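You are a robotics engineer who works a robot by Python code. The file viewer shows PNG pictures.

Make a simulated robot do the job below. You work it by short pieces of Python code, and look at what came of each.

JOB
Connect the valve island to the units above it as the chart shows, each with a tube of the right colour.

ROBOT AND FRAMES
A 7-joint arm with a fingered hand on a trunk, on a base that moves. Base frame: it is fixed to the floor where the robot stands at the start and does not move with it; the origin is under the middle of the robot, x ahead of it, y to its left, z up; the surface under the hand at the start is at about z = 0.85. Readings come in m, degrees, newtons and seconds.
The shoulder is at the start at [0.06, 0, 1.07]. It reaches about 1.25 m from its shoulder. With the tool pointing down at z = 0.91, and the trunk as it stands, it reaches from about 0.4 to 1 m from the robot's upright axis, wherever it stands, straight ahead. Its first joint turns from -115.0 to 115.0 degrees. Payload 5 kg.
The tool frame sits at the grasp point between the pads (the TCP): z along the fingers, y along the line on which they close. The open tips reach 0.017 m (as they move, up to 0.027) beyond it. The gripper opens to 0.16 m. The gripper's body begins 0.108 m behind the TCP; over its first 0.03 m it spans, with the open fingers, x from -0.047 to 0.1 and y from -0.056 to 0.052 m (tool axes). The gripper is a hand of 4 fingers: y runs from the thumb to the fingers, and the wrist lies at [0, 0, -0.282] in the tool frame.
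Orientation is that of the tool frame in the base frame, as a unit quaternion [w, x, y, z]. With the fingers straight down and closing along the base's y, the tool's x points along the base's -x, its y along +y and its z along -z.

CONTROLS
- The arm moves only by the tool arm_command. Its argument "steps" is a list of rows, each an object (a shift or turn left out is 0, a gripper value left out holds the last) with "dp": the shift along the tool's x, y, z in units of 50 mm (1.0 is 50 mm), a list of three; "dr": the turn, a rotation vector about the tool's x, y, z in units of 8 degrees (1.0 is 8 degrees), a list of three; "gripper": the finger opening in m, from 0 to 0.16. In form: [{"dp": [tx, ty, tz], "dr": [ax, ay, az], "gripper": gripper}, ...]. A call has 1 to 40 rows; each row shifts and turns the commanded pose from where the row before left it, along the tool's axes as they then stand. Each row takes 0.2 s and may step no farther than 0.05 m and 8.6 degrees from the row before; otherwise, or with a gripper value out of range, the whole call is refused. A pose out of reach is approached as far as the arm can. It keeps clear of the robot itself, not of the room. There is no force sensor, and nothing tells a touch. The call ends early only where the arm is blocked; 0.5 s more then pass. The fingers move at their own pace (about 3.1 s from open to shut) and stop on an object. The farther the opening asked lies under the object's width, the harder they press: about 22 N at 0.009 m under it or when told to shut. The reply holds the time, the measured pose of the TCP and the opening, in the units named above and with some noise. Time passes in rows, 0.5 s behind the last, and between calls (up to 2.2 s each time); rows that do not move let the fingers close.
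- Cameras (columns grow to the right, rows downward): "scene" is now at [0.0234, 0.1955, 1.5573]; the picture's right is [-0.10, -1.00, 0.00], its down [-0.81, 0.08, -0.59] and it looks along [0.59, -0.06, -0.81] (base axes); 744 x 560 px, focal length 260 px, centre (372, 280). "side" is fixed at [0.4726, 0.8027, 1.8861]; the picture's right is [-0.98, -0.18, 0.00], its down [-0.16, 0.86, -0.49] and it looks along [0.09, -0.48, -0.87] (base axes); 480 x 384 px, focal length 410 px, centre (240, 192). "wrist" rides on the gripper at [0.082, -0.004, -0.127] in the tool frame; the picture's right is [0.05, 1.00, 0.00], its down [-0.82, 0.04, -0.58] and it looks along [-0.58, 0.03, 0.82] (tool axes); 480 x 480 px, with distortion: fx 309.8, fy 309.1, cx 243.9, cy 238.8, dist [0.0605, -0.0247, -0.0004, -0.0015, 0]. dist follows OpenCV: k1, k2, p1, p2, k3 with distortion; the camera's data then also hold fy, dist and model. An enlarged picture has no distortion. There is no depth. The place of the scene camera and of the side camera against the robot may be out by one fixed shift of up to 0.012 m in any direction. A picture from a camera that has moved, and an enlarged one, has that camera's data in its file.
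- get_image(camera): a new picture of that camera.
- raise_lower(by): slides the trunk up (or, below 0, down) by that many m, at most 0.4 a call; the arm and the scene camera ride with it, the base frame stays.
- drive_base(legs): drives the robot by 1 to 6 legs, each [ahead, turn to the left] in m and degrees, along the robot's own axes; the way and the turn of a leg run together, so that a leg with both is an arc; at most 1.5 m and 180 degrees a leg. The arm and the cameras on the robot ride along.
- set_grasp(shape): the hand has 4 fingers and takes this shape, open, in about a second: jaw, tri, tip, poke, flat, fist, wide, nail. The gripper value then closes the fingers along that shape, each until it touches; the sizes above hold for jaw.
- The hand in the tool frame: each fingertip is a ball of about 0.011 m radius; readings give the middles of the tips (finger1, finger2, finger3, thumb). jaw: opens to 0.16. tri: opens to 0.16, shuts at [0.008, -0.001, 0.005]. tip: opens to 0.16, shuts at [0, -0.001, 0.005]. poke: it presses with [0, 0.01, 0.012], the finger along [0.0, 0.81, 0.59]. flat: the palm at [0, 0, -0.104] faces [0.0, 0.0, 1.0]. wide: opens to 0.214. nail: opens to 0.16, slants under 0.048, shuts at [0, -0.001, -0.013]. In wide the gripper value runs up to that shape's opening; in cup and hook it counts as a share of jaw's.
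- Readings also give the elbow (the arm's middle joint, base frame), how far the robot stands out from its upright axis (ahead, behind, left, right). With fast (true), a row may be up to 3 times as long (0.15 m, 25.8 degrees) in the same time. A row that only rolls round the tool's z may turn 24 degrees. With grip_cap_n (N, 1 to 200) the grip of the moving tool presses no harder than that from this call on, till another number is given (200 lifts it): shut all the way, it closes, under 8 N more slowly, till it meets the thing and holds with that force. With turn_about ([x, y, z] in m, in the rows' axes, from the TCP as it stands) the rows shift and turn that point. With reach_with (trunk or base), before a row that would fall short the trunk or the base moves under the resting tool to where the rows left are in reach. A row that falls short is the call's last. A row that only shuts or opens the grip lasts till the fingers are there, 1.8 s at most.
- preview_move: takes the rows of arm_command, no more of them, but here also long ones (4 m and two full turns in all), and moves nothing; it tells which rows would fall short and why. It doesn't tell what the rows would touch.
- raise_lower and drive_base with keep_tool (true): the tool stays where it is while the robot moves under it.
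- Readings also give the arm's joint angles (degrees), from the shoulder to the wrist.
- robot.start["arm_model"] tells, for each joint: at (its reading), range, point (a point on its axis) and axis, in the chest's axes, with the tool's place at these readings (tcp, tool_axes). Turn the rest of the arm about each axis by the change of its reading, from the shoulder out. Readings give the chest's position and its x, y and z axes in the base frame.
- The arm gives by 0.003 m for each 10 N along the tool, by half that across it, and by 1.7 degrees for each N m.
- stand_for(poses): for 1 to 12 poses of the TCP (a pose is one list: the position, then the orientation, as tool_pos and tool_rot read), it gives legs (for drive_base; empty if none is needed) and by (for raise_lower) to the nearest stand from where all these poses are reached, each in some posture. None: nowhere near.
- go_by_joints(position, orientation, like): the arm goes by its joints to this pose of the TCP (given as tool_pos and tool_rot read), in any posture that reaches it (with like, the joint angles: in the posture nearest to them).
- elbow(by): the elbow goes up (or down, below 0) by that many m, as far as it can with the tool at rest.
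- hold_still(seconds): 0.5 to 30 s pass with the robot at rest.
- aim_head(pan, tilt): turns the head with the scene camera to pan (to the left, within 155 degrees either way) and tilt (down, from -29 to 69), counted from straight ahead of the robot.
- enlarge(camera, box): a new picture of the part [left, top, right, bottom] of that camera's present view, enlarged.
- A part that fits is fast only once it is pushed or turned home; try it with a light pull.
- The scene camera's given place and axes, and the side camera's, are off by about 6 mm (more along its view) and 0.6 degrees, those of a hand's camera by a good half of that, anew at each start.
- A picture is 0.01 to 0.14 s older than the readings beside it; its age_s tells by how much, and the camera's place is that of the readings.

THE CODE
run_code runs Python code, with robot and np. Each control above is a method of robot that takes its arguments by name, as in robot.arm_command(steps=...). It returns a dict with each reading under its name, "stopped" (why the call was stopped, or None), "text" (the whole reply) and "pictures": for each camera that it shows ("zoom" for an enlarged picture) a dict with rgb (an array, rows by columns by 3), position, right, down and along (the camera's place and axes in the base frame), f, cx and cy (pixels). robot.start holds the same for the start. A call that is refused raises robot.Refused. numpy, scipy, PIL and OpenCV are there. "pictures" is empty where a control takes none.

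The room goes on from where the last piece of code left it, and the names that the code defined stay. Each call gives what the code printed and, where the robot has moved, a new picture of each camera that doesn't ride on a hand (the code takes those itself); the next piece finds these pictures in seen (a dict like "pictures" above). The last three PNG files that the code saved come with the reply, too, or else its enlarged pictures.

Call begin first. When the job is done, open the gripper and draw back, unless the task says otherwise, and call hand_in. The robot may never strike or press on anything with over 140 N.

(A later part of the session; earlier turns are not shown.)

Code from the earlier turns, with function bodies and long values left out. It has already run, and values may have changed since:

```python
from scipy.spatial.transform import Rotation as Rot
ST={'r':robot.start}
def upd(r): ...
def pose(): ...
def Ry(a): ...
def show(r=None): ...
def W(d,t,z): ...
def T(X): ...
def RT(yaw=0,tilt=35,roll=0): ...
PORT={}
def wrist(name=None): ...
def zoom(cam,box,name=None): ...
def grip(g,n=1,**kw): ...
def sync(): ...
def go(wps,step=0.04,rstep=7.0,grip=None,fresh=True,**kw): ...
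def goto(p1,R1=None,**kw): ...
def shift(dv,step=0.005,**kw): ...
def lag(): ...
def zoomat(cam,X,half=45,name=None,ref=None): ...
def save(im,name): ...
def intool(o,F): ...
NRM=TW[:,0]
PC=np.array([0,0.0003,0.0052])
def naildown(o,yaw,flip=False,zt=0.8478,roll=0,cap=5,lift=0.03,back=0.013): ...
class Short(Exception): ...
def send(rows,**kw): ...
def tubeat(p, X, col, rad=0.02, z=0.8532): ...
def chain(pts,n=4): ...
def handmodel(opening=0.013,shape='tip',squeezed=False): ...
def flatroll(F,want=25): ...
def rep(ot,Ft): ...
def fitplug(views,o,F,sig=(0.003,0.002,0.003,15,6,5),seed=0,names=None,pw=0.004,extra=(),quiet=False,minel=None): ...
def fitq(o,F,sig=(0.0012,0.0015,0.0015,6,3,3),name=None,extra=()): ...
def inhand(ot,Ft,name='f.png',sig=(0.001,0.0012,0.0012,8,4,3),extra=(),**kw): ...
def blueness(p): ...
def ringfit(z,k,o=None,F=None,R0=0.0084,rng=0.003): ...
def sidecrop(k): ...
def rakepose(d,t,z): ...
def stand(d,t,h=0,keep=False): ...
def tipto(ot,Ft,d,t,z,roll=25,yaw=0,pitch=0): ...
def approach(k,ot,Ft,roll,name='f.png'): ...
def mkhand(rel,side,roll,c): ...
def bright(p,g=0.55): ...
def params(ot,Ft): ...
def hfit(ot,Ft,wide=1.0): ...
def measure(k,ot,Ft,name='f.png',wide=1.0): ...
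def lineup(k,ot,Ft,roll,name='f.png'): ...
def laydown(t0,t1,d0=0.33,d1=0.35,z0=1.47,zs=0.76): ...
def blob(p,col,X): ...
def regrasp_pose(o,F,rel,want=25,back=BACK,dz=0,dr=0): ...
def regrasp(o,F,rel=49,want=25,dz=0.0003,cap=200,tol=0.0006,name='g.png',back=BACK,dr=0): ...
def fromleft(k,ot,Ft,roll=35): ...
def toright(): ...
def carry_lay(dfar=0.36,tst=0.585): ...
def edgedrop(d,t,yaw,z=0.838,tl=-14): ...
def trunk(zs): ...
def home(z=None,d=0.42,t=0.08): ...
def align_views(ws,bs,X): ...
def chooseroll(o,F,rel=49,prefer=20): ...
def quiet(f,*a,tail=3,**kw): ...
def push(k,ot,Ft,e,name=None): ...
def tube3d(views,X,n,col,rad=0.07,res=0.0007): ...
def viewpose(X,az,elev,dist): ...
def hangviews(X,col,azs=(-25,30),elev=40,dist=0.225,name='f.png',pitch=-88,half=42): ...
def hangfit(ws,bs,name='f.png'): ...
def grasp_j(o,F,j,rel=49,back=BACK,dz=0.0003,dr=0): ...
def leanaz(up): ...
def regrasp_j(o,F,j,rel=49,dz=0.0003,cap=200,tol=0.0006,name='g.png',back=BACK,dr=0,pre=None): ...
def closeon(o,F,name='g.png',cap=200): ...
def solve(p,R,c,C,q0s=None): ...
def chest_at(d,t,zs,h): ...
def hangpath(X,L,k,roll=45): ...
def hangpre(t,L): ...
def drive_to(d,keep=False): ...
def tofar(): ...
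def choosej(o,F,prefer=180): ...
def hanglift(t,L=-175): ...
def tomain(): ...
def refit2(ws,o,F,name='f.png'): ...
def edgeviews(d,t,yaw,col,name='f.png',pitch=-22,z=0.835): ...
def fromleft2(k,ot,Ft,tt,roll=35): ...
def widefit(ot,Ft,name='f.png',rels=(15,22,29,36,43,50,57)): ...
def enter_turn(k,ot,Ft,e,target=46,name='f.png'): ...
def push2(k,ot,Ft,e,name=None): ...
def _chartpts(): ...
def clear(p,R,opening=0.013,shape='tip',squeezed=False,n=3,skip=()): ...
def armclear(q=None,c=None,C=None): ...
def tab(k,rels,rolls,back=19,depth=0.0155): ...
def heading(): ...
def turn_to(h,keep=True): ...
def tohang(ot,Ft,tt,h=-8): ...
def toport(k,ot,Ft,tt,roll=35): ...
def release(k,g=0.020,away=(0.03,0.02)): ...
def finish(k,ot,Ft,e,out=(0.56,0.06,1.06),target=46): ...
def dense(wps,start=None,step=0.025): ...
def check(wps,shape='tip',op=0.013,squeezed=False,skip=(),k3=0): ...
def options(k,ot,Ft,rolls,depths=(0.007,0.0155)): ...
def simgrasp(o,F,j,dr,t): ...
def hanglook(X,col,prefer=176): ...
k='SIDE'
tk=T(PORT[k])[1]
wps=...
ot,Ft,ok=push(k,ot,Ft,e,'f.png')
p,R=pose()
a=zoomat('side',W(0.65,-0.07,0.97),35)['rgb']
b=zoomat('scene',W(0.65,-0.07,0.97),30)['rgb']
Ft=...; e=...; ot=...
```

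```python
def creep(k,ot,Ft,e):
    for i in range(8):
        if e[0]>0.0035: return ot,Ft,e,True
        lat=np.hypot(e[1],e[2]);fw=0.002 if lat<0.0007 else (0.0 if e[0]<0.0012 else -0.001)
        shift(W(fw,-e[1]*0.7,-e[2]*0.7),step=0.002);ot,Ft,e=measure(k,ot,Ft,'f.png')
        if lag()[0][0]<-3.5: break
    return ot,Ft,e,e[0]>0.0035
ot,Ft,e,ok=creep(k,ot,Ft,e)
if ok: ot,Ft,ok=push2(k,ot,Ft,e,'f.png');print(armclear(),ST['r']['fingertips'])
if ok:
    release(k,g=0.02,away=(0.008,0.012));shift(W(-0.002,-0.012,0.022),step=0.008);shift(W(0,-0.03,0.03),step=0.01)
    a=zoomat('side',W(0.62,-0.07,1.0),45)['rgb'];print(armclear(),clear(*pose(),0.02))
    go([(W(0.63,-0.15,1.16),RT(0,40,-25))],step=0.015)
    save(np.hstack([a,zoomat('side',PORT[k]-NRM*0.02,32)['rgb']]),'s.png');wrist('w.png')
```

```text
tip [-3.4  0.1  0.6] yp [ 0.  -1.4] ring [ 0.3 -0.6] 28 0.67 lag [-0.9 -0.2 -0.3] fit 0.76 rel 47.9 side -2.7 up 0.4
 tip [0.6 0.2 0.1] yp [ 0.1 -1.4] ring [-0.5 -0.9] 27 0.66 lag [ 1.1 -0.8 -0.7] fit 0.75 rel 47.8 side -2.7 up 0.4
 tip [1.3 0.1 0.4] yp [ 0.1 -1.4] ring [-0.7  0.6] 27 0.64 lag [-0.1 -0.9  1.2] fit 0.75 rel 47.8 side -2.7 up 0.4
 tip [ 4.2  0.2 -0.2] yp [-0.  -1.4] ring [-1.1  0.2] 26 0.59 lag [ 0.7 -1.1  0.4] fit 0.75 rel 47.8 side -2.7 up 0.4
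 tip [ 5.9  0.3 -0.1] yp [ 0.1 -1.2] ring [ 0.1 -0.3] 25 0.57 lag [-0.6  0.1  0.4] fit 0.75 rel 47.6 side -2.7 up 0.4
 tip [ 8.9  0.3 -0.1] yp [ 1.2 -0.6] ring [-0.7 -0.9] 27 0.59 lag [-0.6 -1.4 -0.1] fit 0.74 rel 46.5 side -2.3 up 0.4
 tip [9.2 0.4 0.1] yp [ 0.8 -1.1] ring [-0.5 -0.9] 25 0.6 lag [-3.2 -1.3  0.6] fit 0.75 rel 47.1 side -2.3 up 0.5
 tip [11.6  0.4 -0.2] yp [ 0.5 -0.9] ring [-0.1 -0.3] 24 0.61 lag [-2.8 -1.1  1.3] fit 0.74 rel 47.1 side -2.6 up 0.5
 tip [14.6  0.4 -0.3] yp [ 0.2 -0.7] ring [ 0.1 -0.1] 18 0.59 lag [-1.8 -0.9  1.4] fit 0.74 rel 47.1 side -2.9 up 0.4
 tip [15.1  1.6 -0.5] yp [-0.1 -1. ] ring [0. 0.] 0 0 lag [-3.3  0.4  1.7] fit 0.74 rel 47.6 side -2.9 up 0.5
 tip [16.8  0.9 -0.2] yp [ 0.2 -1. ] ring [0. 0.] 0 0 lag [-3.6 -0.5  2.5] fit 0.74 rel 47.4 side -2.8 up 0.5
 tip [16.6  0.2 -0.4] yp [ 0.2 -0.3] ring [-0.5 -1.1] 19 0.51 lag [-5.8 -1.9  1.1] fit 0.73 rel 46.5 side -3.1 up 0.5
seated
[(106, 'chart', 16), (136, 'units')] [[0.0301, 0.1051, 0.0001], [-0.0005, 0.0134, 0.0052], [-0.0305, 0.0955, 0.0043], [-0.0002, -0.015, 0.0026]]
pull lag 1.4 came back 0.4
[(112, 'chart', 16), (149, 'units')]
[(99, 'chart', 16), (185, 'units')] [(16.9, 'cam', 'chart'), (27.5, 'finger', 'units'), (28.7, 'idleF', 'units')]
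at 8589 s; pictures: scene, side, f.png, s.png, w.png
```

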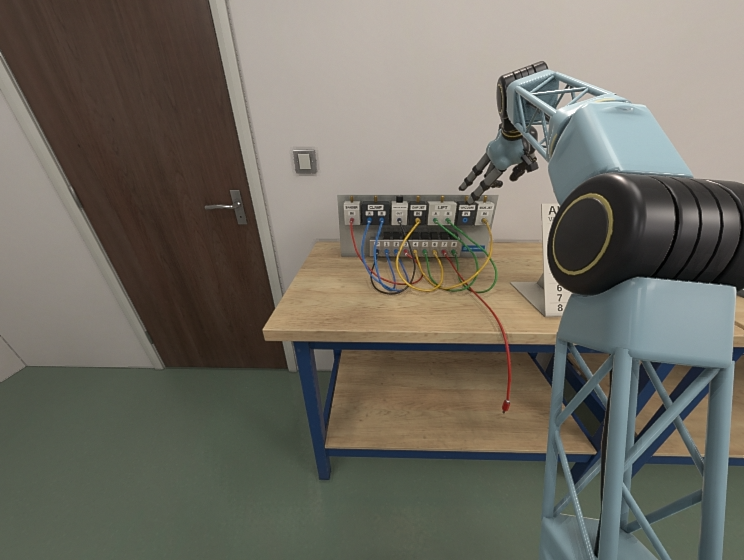

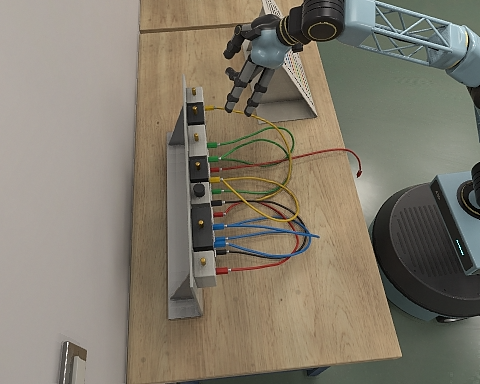

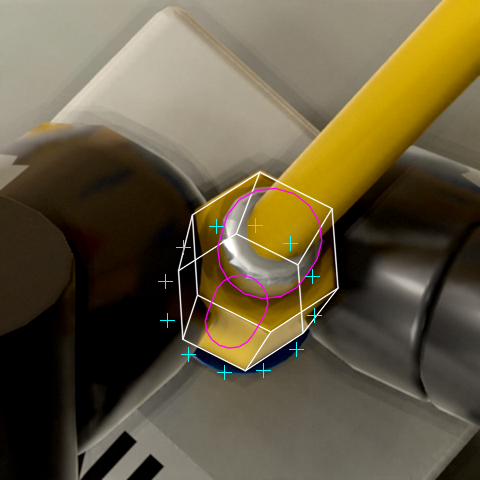

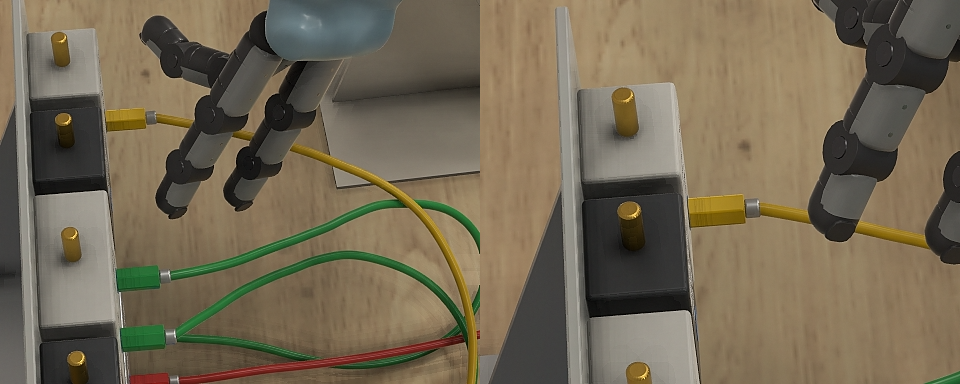

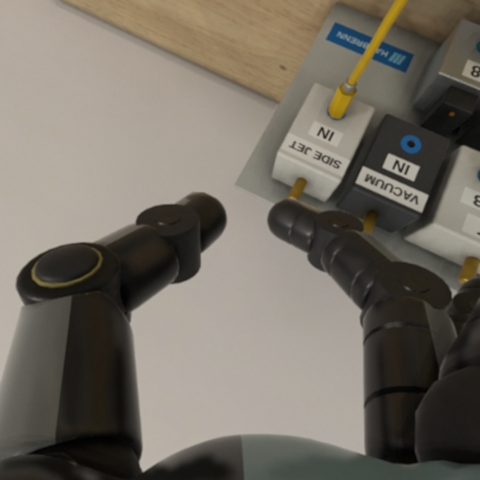

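```python
go([(W(0.56,-0.08,1.2),RT(0,30,0)),(W(0.38,-0.02,1.18),RT(0,20))]);upd(robot.elbow(by=0.05));sync();drive_to(-0.72);turn_to(-5,False)
zoomat('scene',W(0.3,0.0,0.82),75,'s.png')
o,F=hanglook(W(0.205,-0.08,0.69),'red');j,dr,L=choosej(o,F,prefer=182)
m,L=simgrasp(o,F,j,dr,-0.07)
if m<160 and abs(T(o)[1]+0.08)<0.04: o,F=regrasp_j(o,F,j,rel=55,back=0.0226,pre=hangpre(-0.07,L),dr=dr)
```

```text
base [-0.718  0.019  0.738] None
heading -5.1 None
clock 8602.5; tool_pos [0.1616, -0.0847, 0.7577]; tool_rot [0.116, -0.43, 0.894, 0.056]; opening 0.0601; joint angles [27.3, 35.2, 29.5, 76.2, -7.0, 61.7, -131.3]; elbow [-0.3242, -0.2382, 1.126]; chest position [-0.6955, -0.1815, 0.7382]; 
blob [ 0.2034 -0.0779  0.6881] [0.0002 0.0002]
hang fit [ 0.2036 -0.0777  0.6785] axis [ 0.0135  0.0053 -0.9999] 0.46
refit [ 0.2036 -0.0777  0.6785] [  20.5  -89.1 -118.6] [0.0001 0.0001] 0.47
[109, 49, 349, 289, 229, 169]
lean choice (5, 0, 169)
dr 0 L 169 J1 -11.0 16.0 J5 [1. 2.] J6 [10. 12.] J7 [97. 95.]
[(79.0, 'cam', 'table'), (95.3, 'thumb', 'under'), (105.1, 'finger', 'under')]
clock 8614.0; tool_pos [0.2127, -0.018, 0.7038]; tool_rot [-0.016, 0.95, 0.043, 0.308]; opening 0.0296; joint angles [-7.2, 30.6, -10.0, 92.8, 4.9, 21.3, 92.2]; elbow [-0.3571, -0.0867, 1.1456]; chest position [-0.6956, -0.1814, 0.7382]; 
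  centre err axial -1.2 side -0.8 up -1.5 [53.5  0.2 27.8] lag [-0.9  0.1 -1.5] fit 0.68
  centre err axial 0.9 side -0.1 up -0.0 [53.3  0.1 27.6] lag [-0.3 -0.1 -0.5] fit 0.71
at 8615 s; pictures: scene, side, s.png, f.png, g.png
```

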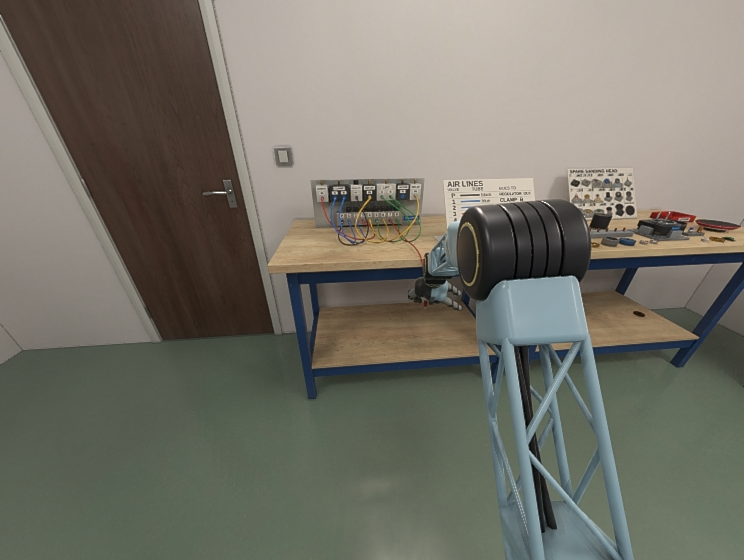

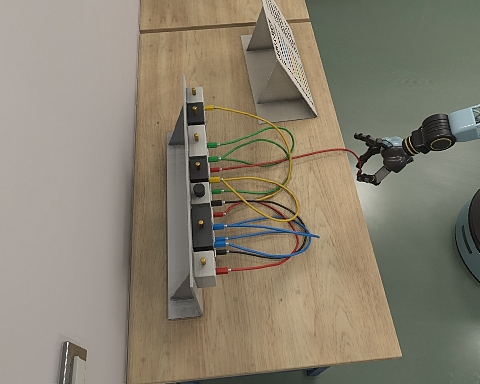

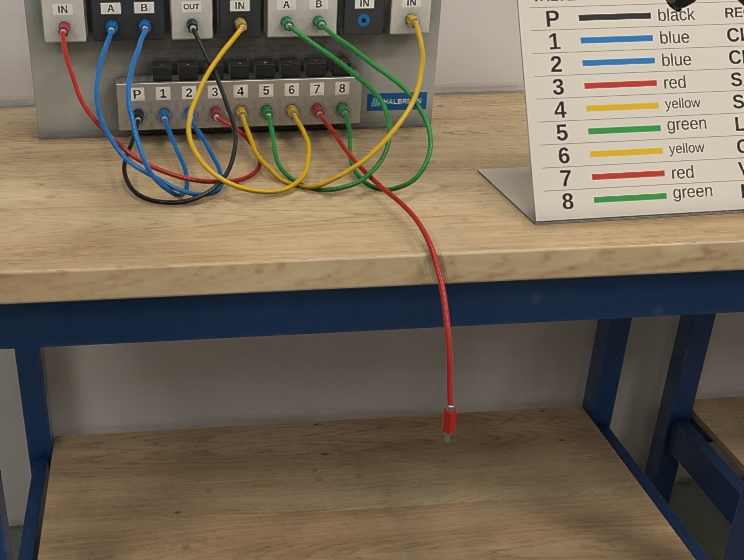

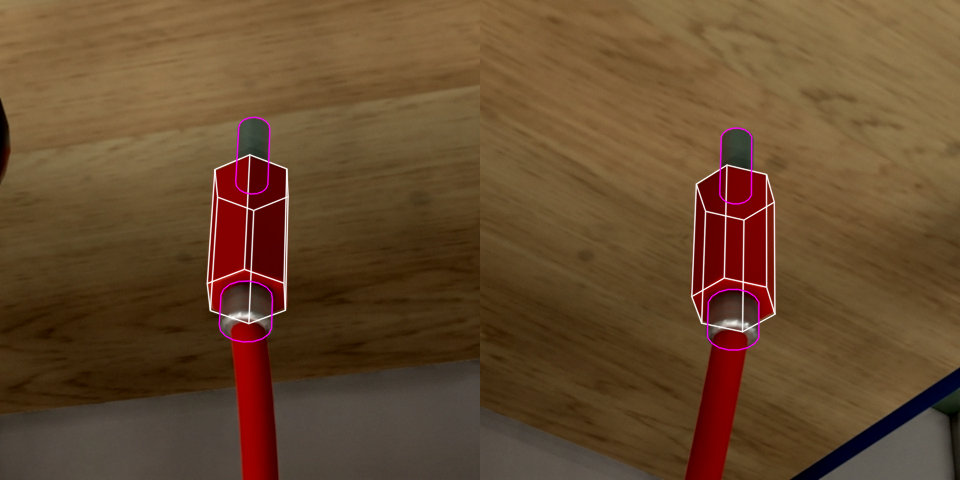

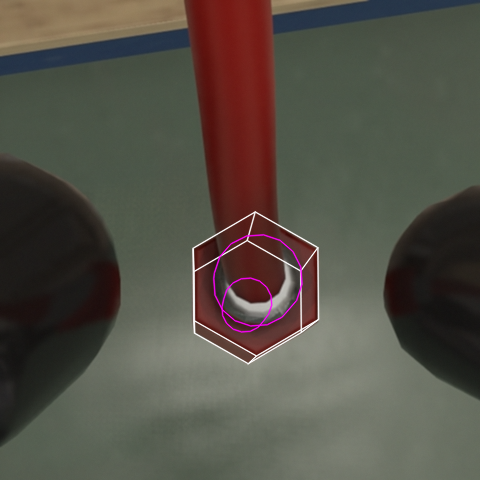

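```python
shift(F[:,0]*0.0008);o,F=fitq(o,F,sig=(0.001,0.0012,0.0012,3,1.5,1.5),name='g.png');print(params(*intool(o,F)))
ot,Ft=closeon(o,F);print(ST['r']['fingertips'])
hanglift(-0.05,L=-182)
ot,Ft,_,_,_=hfit(ot,Ft,1.2);rep(ot,Ft)
k='VAC';tk=T(PORT[k])[1]
wps=[tipto(ot,Ft,0.29,-0.08,1.04,0,-130,-25),tipto(ot,Ft,0.40,-0.09,1.11,0,-85,-10),tipto(ot,Ft,0.52,-0.07,1.13,5,-40,-5),tipto(ot,Ft,0.59,-0.06,1.11,12,-5,0),tipto(ot,Ft,0.64,tk,1.07,18,0,0),tipto(ot,Ft,0.672,tk,1.035,18)]
assert check(wps,squeezed=True)>15
go(wps,step=0.02,rstep=5);show();wrist('w.png');print(armclear(),ST['r']['fingertips'])
ot,Ft,_,_,_=hfit(ot,Ft,1.5);rep(ot,Ft);options(k,ot,Ft,(14,18,22,26),depths=(-0.01,0.0155));zoomat('side',W(0.58,-0.06,1.0),55,'s.png')
```

```text
[np.float64(53.33182179967661), np.float64(0.2089446769253659), np.float64(27.880916519835054), array([-21.6612,  -1.2079,   0.2826])]
closed 0.01
in hand t=8617 op 0.0100: rel 52.5 side -2.5 roll 27 pinch at [-21.7  -0.    0.1] tip [-21.5  -1.2  33.4]
fit 0.68
[[0.0301, 0.1134, -0.006], [-0.0004, 0.0146, 0.0043], [-0.0298, 0.1138, -0.0063], [-0.0005, -0.0165, 0.0032]]
base [-0.52   0.002  0.738] None
base [-0.27  -0.02   0.739] None
clock 8633.2; tool_pos [0.2303, 0.0152, 1.0101]; tool_rot [0.009, 0.973, 0.226, -0.043]; opening 0.0099; joint angles [-7.7, -4.9, -4.5, 93.9, -1.3, 95.9, 78.0]; elbow [-0.1915, -0.0838, 1.2409]; chest position [-0.2538, -0.0951, 0.7387]; 
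in hand t=8633 op 0.0099: rel 52.3 side -2.6 roll 27 pinch at [-21.6  -0.2   0.2] tip [-21.5  -1.   33.3]
check hand (34.0, 'palm', 'chart', (0.63, -0.07, 1.04)) arm (48, 'chart', 16) J1 -16.0 11.0 J6 36.0 114.0 J7 -112.0 72.0 err 0.0
clock 8643.1; tool_pos [0.6256, 0.108, 1.0375]; tool_rot [0.414, -0.078, 0.882, 0.211]; opening 0.01; joint angles [10.6, 14.7, 7.5, 82.4, 33.5, 35.6, -112.4]; elbow [-0.0275, -0.0755, 1.2082]; chest position [-0.254, -0.0951, 0.7388]; 
[(48, 'chart', 16), (207, 'units')] [[0.0298, 0.0955, 0.0038], [-0.0004, 0.0146, 0.0043], [-0.0298, 0.0947, 0.004], [-0.0005, -0.0165, 0.0032]]
in hand t=8643 op 0.0100: rel 53.2 side -1.7 roll 27 pinch at [-21.6  -0.    0.2] tip [-21.1  -0.8  33.7]
14 [((19.3, 'idleF', 'units'), 33.0, (47, 'chart', 16)), ((-6.2, 'idleF', 'units'), 7.5, (52, 'chart', 16))]
18 [((19.2, 'idleF', 'units'), 33.0, (39, 'chart', 16)), ((-6.3, 'idleF', 'units'), 7.5, (36, 'chart', 16))]
22 [((19.1, 'idleF', 'units'), 33.0, (27, 'chart', 16)), ((-6.4, 'idleF', 'units'), 7.5, (24, 'chart', 16))]
26 [((19.0, 'idleF', 'units'), 27.8, (17, 'chart', 16)), ((-6.5, 'idleF', 'units'), 7.5, (21, 'chart', 16))]
at 8643 s; pictures: scene, side, g.png, w.png, s.png
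```

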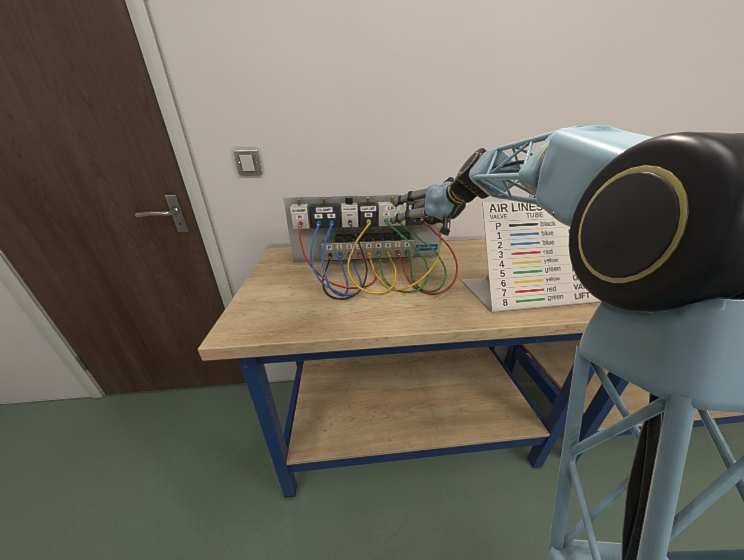

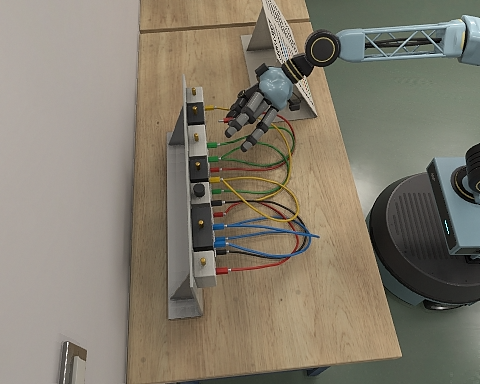

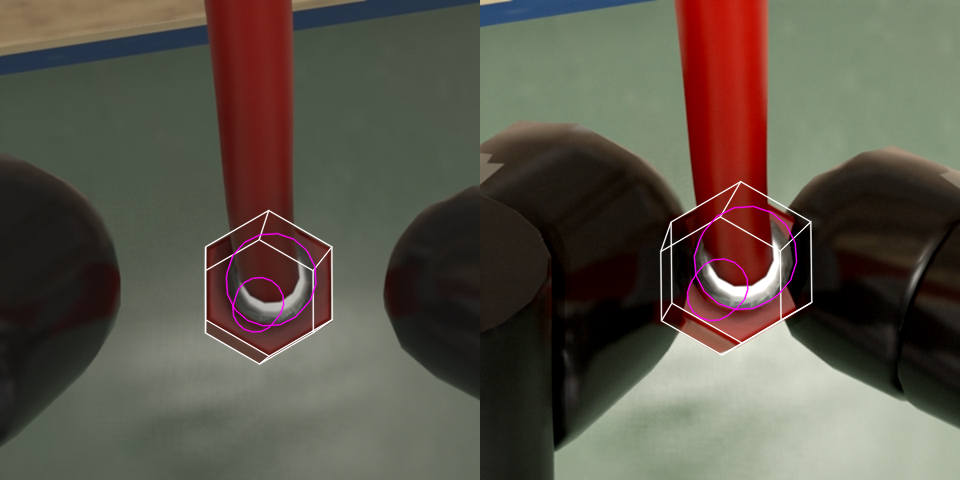

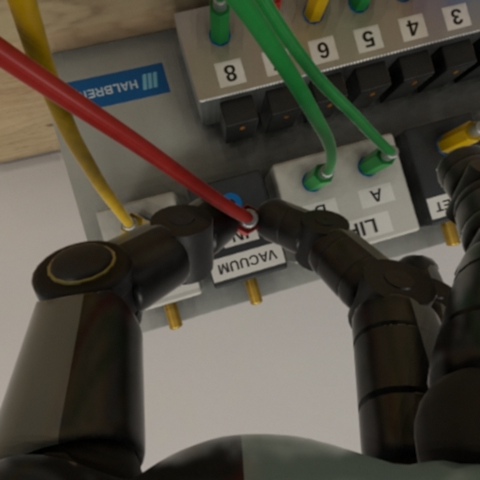

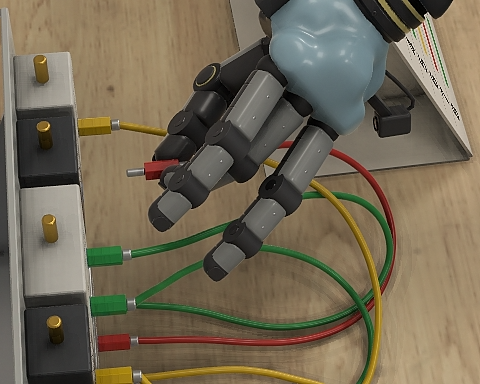

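```python
r=grip(0.004,3);upd(robot.hold_still(seconds=1));print(ST['r']['opening'],ST['r']['fingertips'])
ot,Ft,_,_,_=hfit(ot,Ft,1.5);rep(ot,Ft)
```

```text
0.0091 [[0.0298, 0.0955, 0.0038], [-0.0002, 0.0141, 0.0057], [-0.0298, 0.0947, 0.004], [0.0003, -0.0161, 0.0047]]
in hand t=8645 op 0.0091: rel 53.2 side -1.9 roll 28 pinch at [-21.6   0.    0.4] tip [-20.9  -0.9  33.8]
at 8645 s; pictures: scene, side, 14096_zoom.png
```

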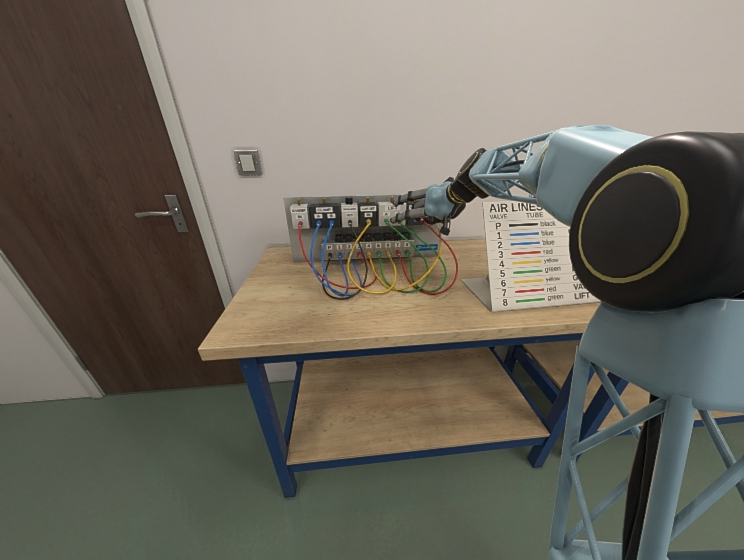

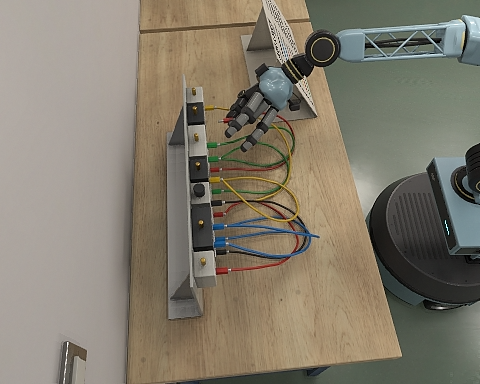

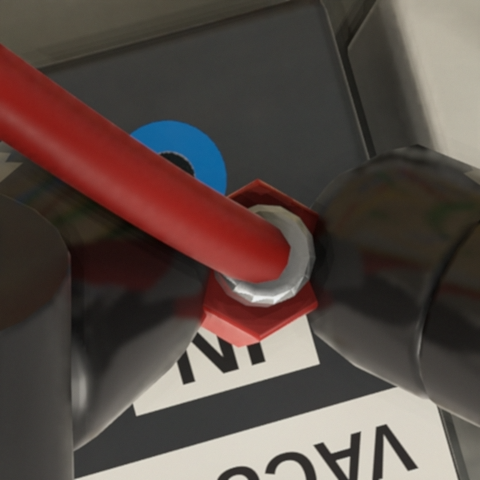

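```python
grip(0.0,2);print(ST['r']['opening'],ST['r']['fingertips'])
goto(*tipto(ot,Ft,0.685,tk,1.022,20,0,0),step=0.012)
ot,Ft,e=lineup(k,ot,Ft,20);print(armclear(),clear(*pose(),squeezed=True));wrist('w.png')
```

```text
0.0097 [[0.0298, 0.0955, 0.0038], [-0.0002, 0.0141, 0.0057], [-0.0298, 0.0947, 0.004], [0.0004, -0.0157, 0.0029]]
clear [(-5.0, 'idleF', 'units'), (8.9, 'finger', 'units')] [(8.9, 'finger', 'units')]
 tip [-10.9   1.2   0.5] yp [-0.4 -1.7] ring [-0.3 -0.6] 17 0.54 lag [-0.9  1.2 -0. ] fit 0.72 rel 53.0 side -2.1 up 0.1
 tip [-4.4 -0.9 -0.1] yp [-0.2 -1.6] ring [ 0.8 -1.1] 22 0.55 lag [-1.8  1.3 -0.6] fit 0.71 rel 53.0 side -2.1 up 0.1
 tip [-4.3  0.3 -0. ] yp [-0.3 -1.6] ring [ 0.1 -0.2] 21 0.55 lag [-1.7  1.1  0.3] fit 0.71 rel 53.0 side -2.1 up 0.1
[(33, 'chart', 16), (171, 'units')] [(12.9, 'idleF', 'units'), (27.1, 'finger', 'units'), (27.3, 'thumb', 'units')]
at 8649 s; pictures: scene, side, f.png, w.png
```

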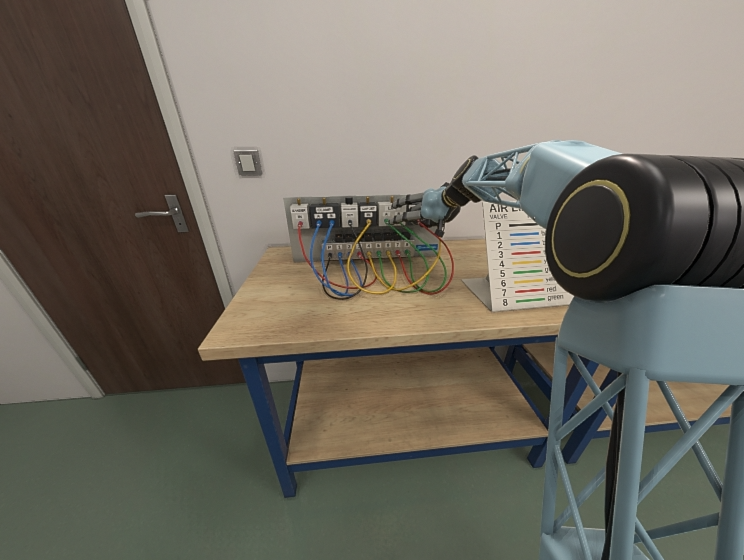

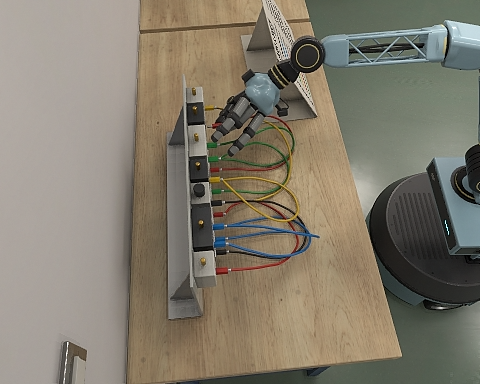

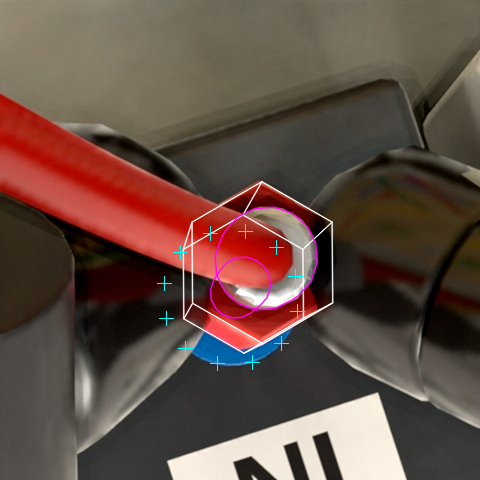

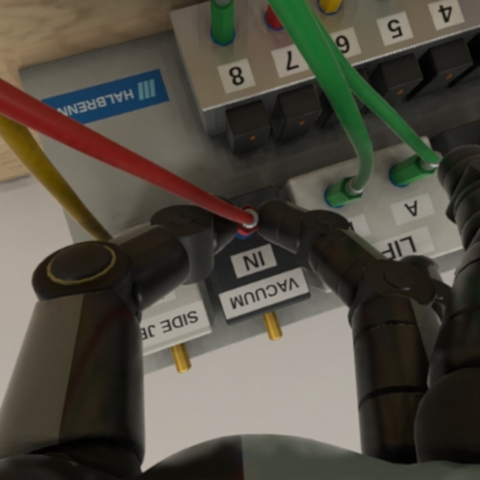

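```python
ot,Ft,e,ok=creep(k,ot,Ft,e);assert ok
shift(W(0.0062-e[0],0,0),step=0.002);ot,Ft,e=measure(k,ot,Ft,'f.png')
for i in range(3):
    p,R=ST['cmd'];up=np.cross(NRM,R[:,1]);up/=np.linalg.norm(up)
    R2=Rot.from_rotvec(up*np.radians(0.75)).as_matrix()@R@Ry(-2.0);go([(p+R@PC-R2@PC,R2)],fresh=False,rstep=2)
    pa=params(ot,Ft);ot,Ft=mkhand(pa[0]+1.3,pa[1],pa[2],pa[3]);ot,Ft,e=measure(k,ot,Ft,'f.png')
    p,R=pose();print('   at full depth',clear(p+NRM*(0.0155-e[0]),R,squeezed=True,n=2),armclear())
wrist('w.png')
```

```text
tip [-0.7  0.1 -0.5] yp [-0.3 -1.6] ring [0.3 0.1] 23 0.56 lag [-0.1  1.3  0.1] fit 0.71 rel 53.0 side -2.1 up 0.1
 tip [-0.2 -0.1  0.3] yp [-0.3 -1.6] ring [-0.2 -2.2] 19 0.52 lag [-1.6  0.7 -1.7] fit 0.71 rel 53.0 side -2.1 up 0.1
 tip [ 1.2 -0.1  0.3] yp [-0.3 -1.6] ring [-0.4 -0.9] 16 0.57 lag [-2.3  0.5 -0.2] fit 0.72 rel 53.0 side -2.1 up 0.1
 tip [3.8 0.1 0.4] yp [-0.5 -1.3] ring [ 0.  -1.2] 17 0.57 lag [-1.7  1.2 -0.4] fit 0.73 rel 52.6 side -2.2 up 0.1
 tip [6.2 0.  0.2] yp [-0.7 -0.9] ring [0.5 0.2] 17 0.59 lag [-1.5  1.9  0.6] fit 0.74 rel 52.2 side -2.3 up 0.1
 tip [6.4 0.9 0.9] yp [0.  0.3] ring [0. 0.] 7 0.57 lag [-1.4  1.6  0.4] fit 0.72 rel 53.2 side -1.9 up 0.1
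   at full depth [(-4.9, 'idleF', 'units'), (7.4, 'finger', 'units')] [(30, 'chart', 16), (165, 'units')]
 tip [7.  0.1 0.9] yp [0.1 2.3] ring [ 1.1 -0.2] 16 0.18 lag [-0.7  1.4 -1.2] fit 0.65 rel 53.2 side -1.9 up 0.3
   at full depth [(-2.9, 'idleF', 'units'), (6.9, 'thumb', 'units')] [(28, 'chart', 16), (167, 'units')]
 tip [7.  2.3 2.7] yp [1.5 4.1] ring [-0.1 -1.1] 7 0.55 lag [-0.5  1.5 -1.3] fit 0.64 rel 54.0 side -0.7 up 0.2
   at full depth [(-0.9, 'idleF', 'units'), (6.3, 'thumb', 'units')] [(28, 'chart', 16), (169, 'units')]
at 8654 s; pictures: scene, side, f.png, w.png
```

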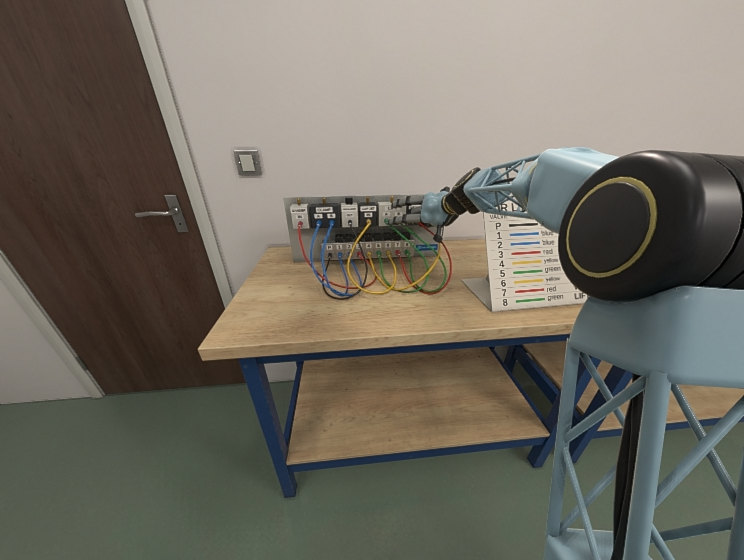

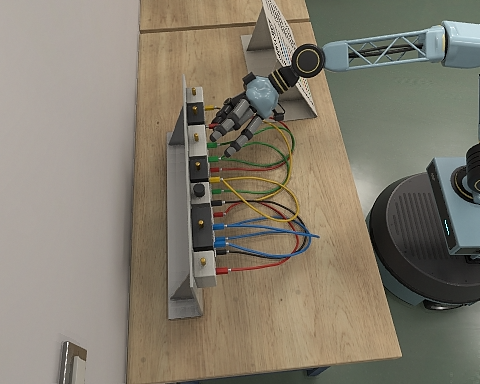

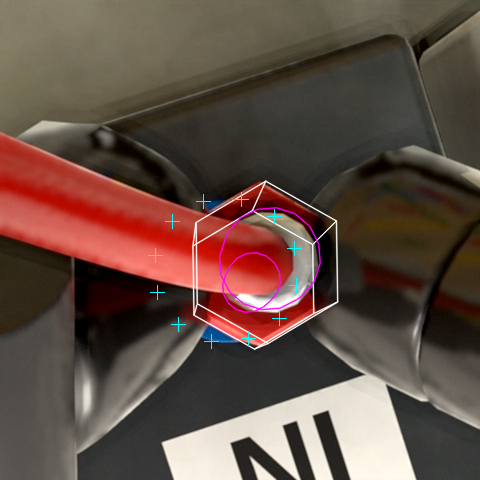

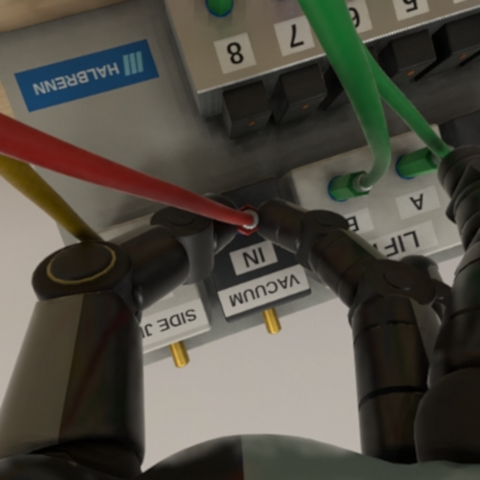

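```python
l0=-0.3;d0=T(pose()[0])[0]-e[0];ok=False;last=e[0]
for i in range(10):
    shift(W(0.002,0,0),step=0.002);dep=np.mean([T(np.array(upd(robot.get_image(camera='wrist'))['tool_pos']))[0] if False else T(pose()[0])[0]])-d0;dl=lag()[0]
    print('depth %.1f'%(dep*1e3),'lag',dl.round(1),ST['r']['fingertips'][2],ST['r']['opening'])
    if dep>0.0138 and dl[0]-l0<-4.5 and dep-last<0.001: ok=True;break
    if dl[0]-l0<-7.0: ok=dep>0.0138;break
    last=dep
ST['l0']=l0;print(ok,armclear());zoom('wrist',[199,170,289,260],'f.png');zoomat('side',PORT[k]-NRM*0.02,32,'s.png')
```

```text
depth 6.8 lag [-2.7  0.9 -0.1] [-0.0298, 0.0947, 0.004] 0.0098
depth 7.4 lag [-4.1  0.4 -0.6] [-0.0298, 0.0947, 0.004] 0.0098
depth 9.7 lag [-3.8  1.8 -0.4] [-0.0298, 0.0947, 0.004] 0.0102
depth 10.6 lag [-5.   2.2  0.9] [-0.0298, 0.0947, 0.004] 0.0103
depth 13.4 lag [-4.1  2.1  0. ] [-0.0298, 0.0947, 0.004] 0.0103
depth 14.5 lag [-5.   2.2 -0.1] [-0.0298, 0.0947, 0.004] 0.0103
depth 14.7 lag [-6.9  2.  -0.1] [-0.0298, 0.0947, 0.004] 0.0104
True [(27, 'chart', 16), (160, 'units')]
at 8658 s; pictures: scene, side, f.png, s.png
```

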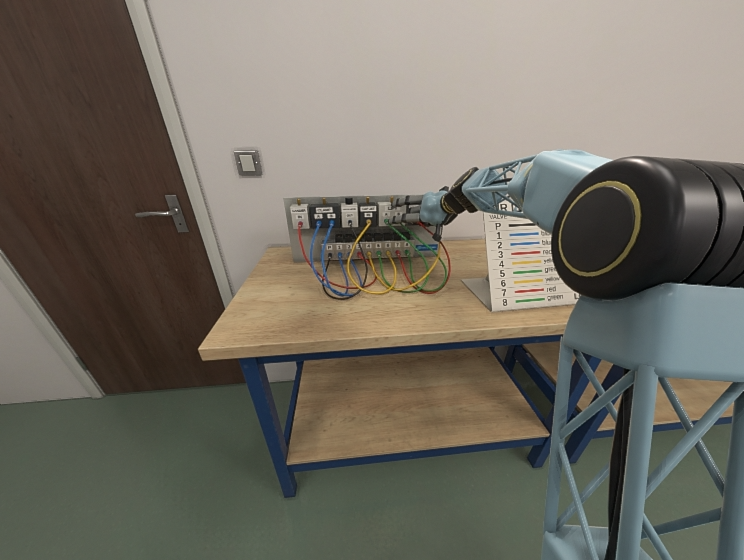

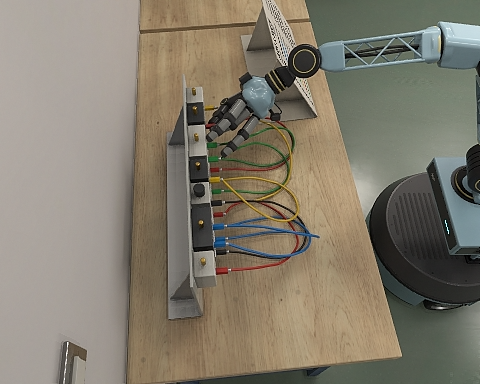

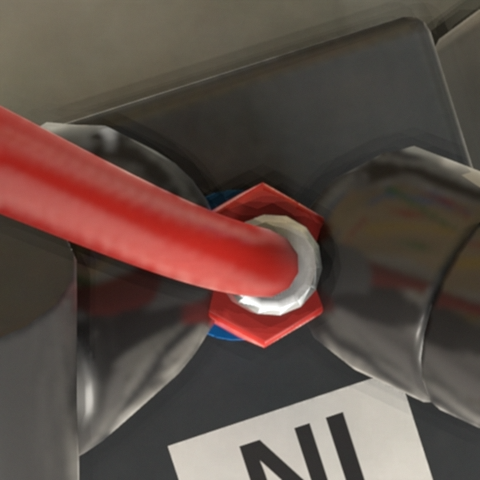

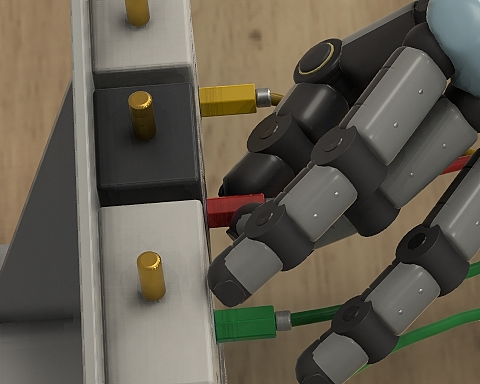

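```python
release(k,g=0.02,away=(0.012,0.05));a=wrist()['rgb'];print(armclear())
wps=[(W(0.60,-0.04,1.18),RT(0,35,10))];check(wps,op=0.02);go(wps,step=0.018)
zoomat('side',PORT[k]-NRM*0.02,32,'s.png');save(np.hstack([a,wrist()['rgb']]),'w.png')
```

```text
pull lag 1.7 came back 0.1
[(27, 'chart', 16), (175, 'units')]
[(52, 'chart', 16), (201, 'units')]
check hand (47.3, 'thumb', 'units', (0.64, -0.07, 1.1)) arm (85, 'chart', 16) J1 1.0 9.0 J6 44.0 81.0 J7 -103.0 -90.0 err 0.0
at 8665 s; pictures: scene, side, s.png, w.png
```

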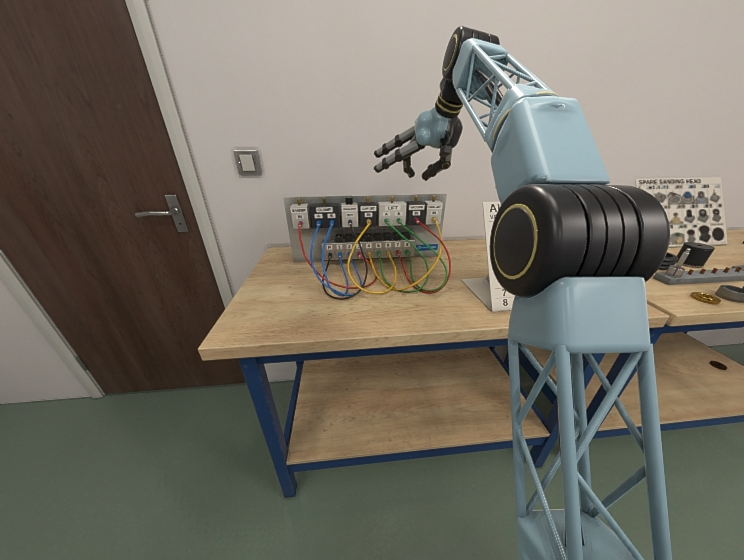

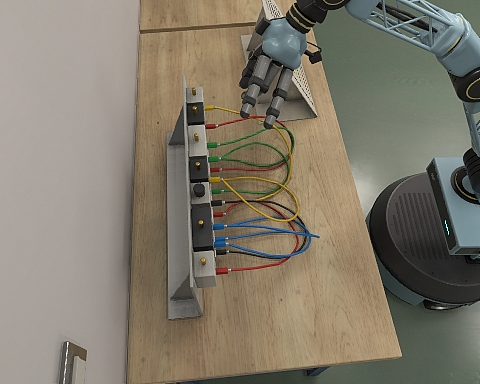

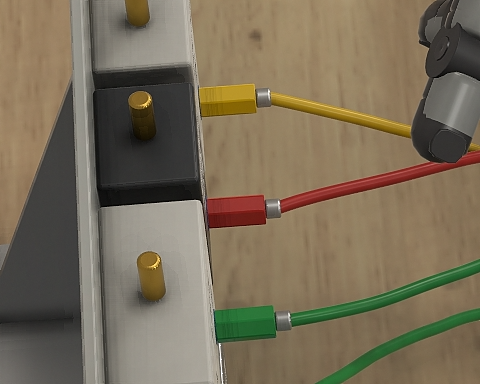

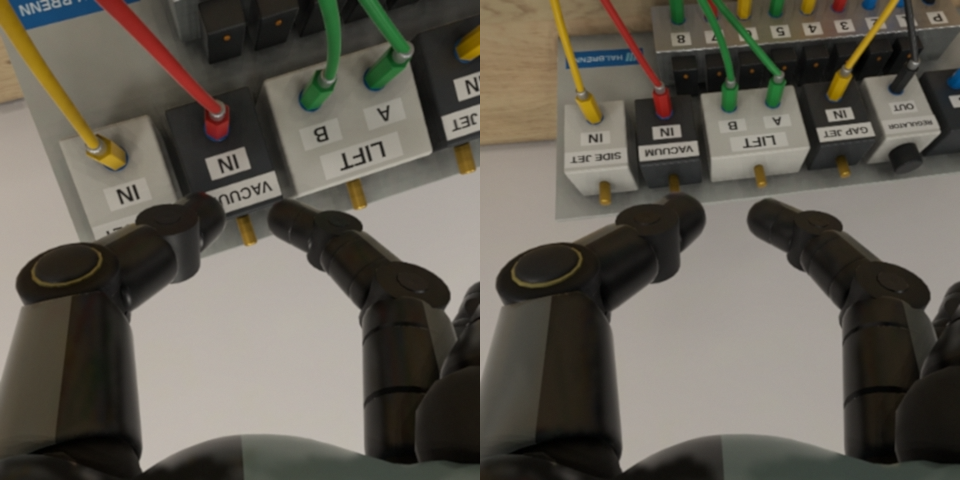

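```python
go([(W(0.42,0.05,1.24),RT(0,15)),(W(0.30,0.08,1.24),RT(0,10))],grip=0.08);upd(robot.elbow(by=0.05));sync();drive_to(-0.42)
goto(W(0.12,-0.1,1.22),RT(0,10));upd(robot.hold_still(seconds=5))
ims=[zoomat('side',W(0.69,t_,0.96),32)['rgb'] for t_ in (0.29,0.16,0.03,-0.09)]
save(np.vstack([np.hstack(ims[:2]),np.hstack(ims[2:])]),'s.png')
zoomat('scene',W(0.6,0.09,0.96),52,'f.png');zoomat('side',W(0.56,0.09,0.93),100,'g.png')
```

```text
base [-0.42  -0.006  0.738] None
at 8676 s; pictures: scene, side, s.png, f.png, g.png
```

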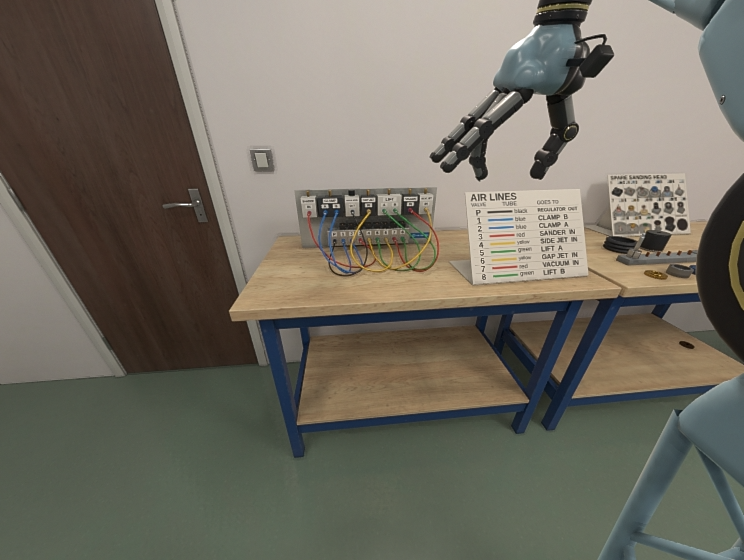

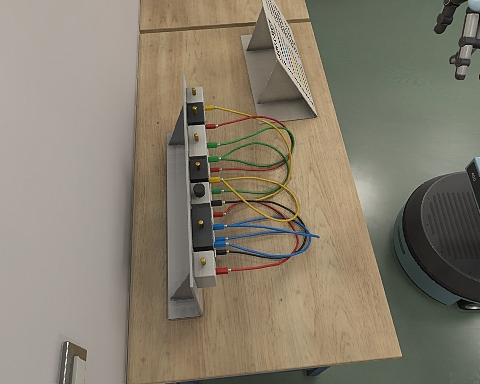

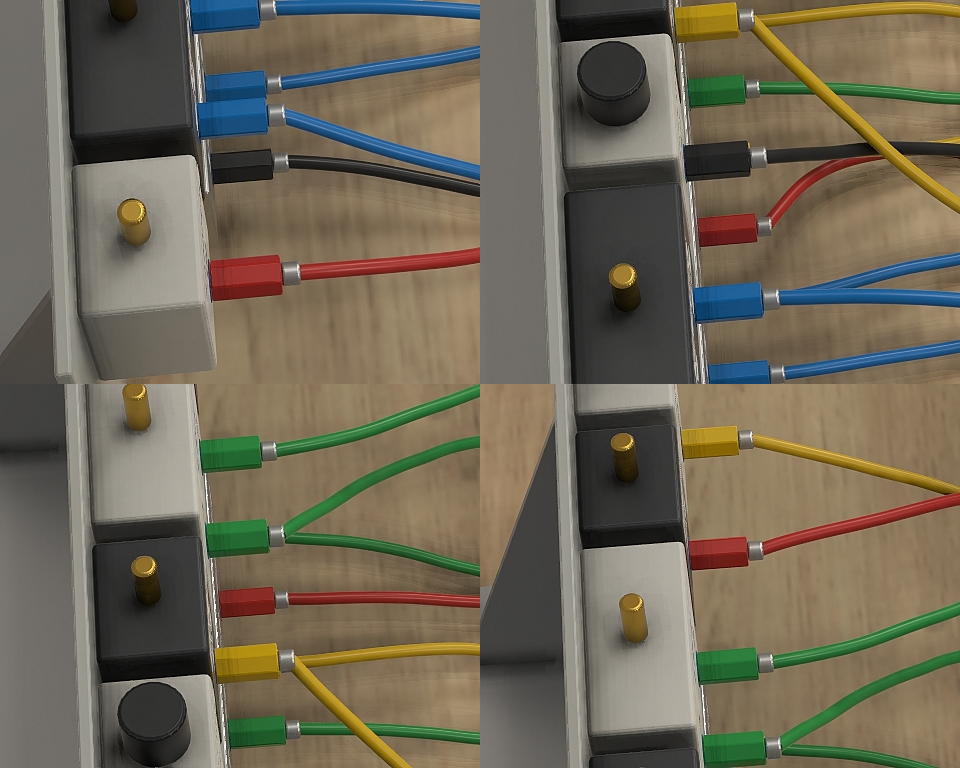

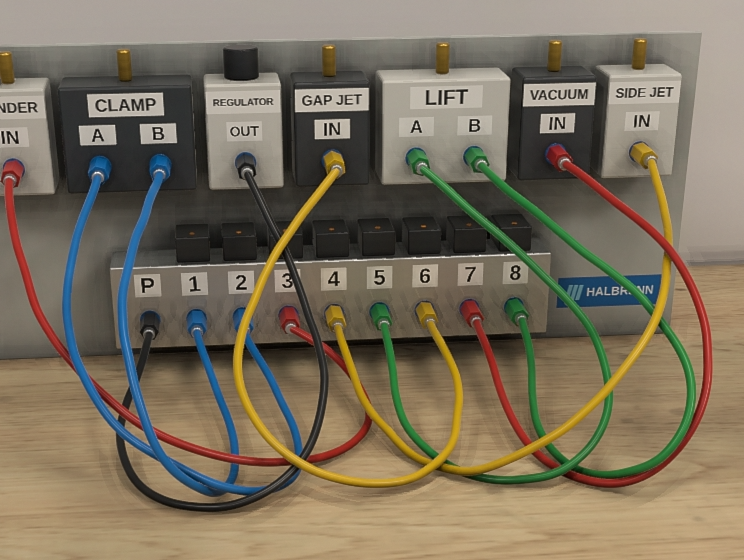

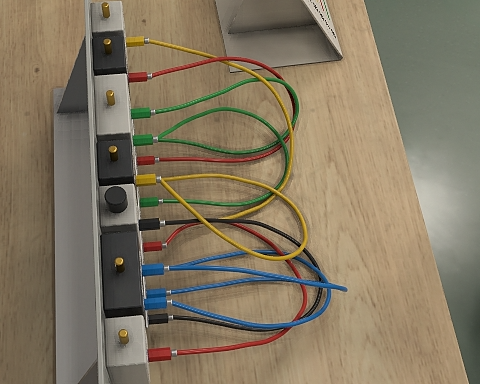

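```python
upd(robot.raise_lower(by=0.25));sync()
sc=robot.get_image(camera='scene')['pictures']['scene']
save(np.hstack([zoomat('scene',W(0.70,t_,0.895),17,ref=sc)['rgb'][120:440] for t_ in (0.17,0.01)]),'f.png')
zoomat('scene',W(0.42,-0.41,0.98),55,'g.png',ref=sc);show()
```

```text
clock 8679.8; tool_pos [0.1413, -0.0611, 1.4699]; tool_rot [0.085, -0.14, 0.986, 0.011]; opening 0.0795; joint angles [-6.0, 1.6, -12.7, 59.2, 2.4, 109.4, -100.8]; elbow [-0.2879, -0.1033, 1.4889]; chest position [-0.4016, -0.1233, 0.9879];
at 8680 s; pictures: scene, side, f.png, g.png
```

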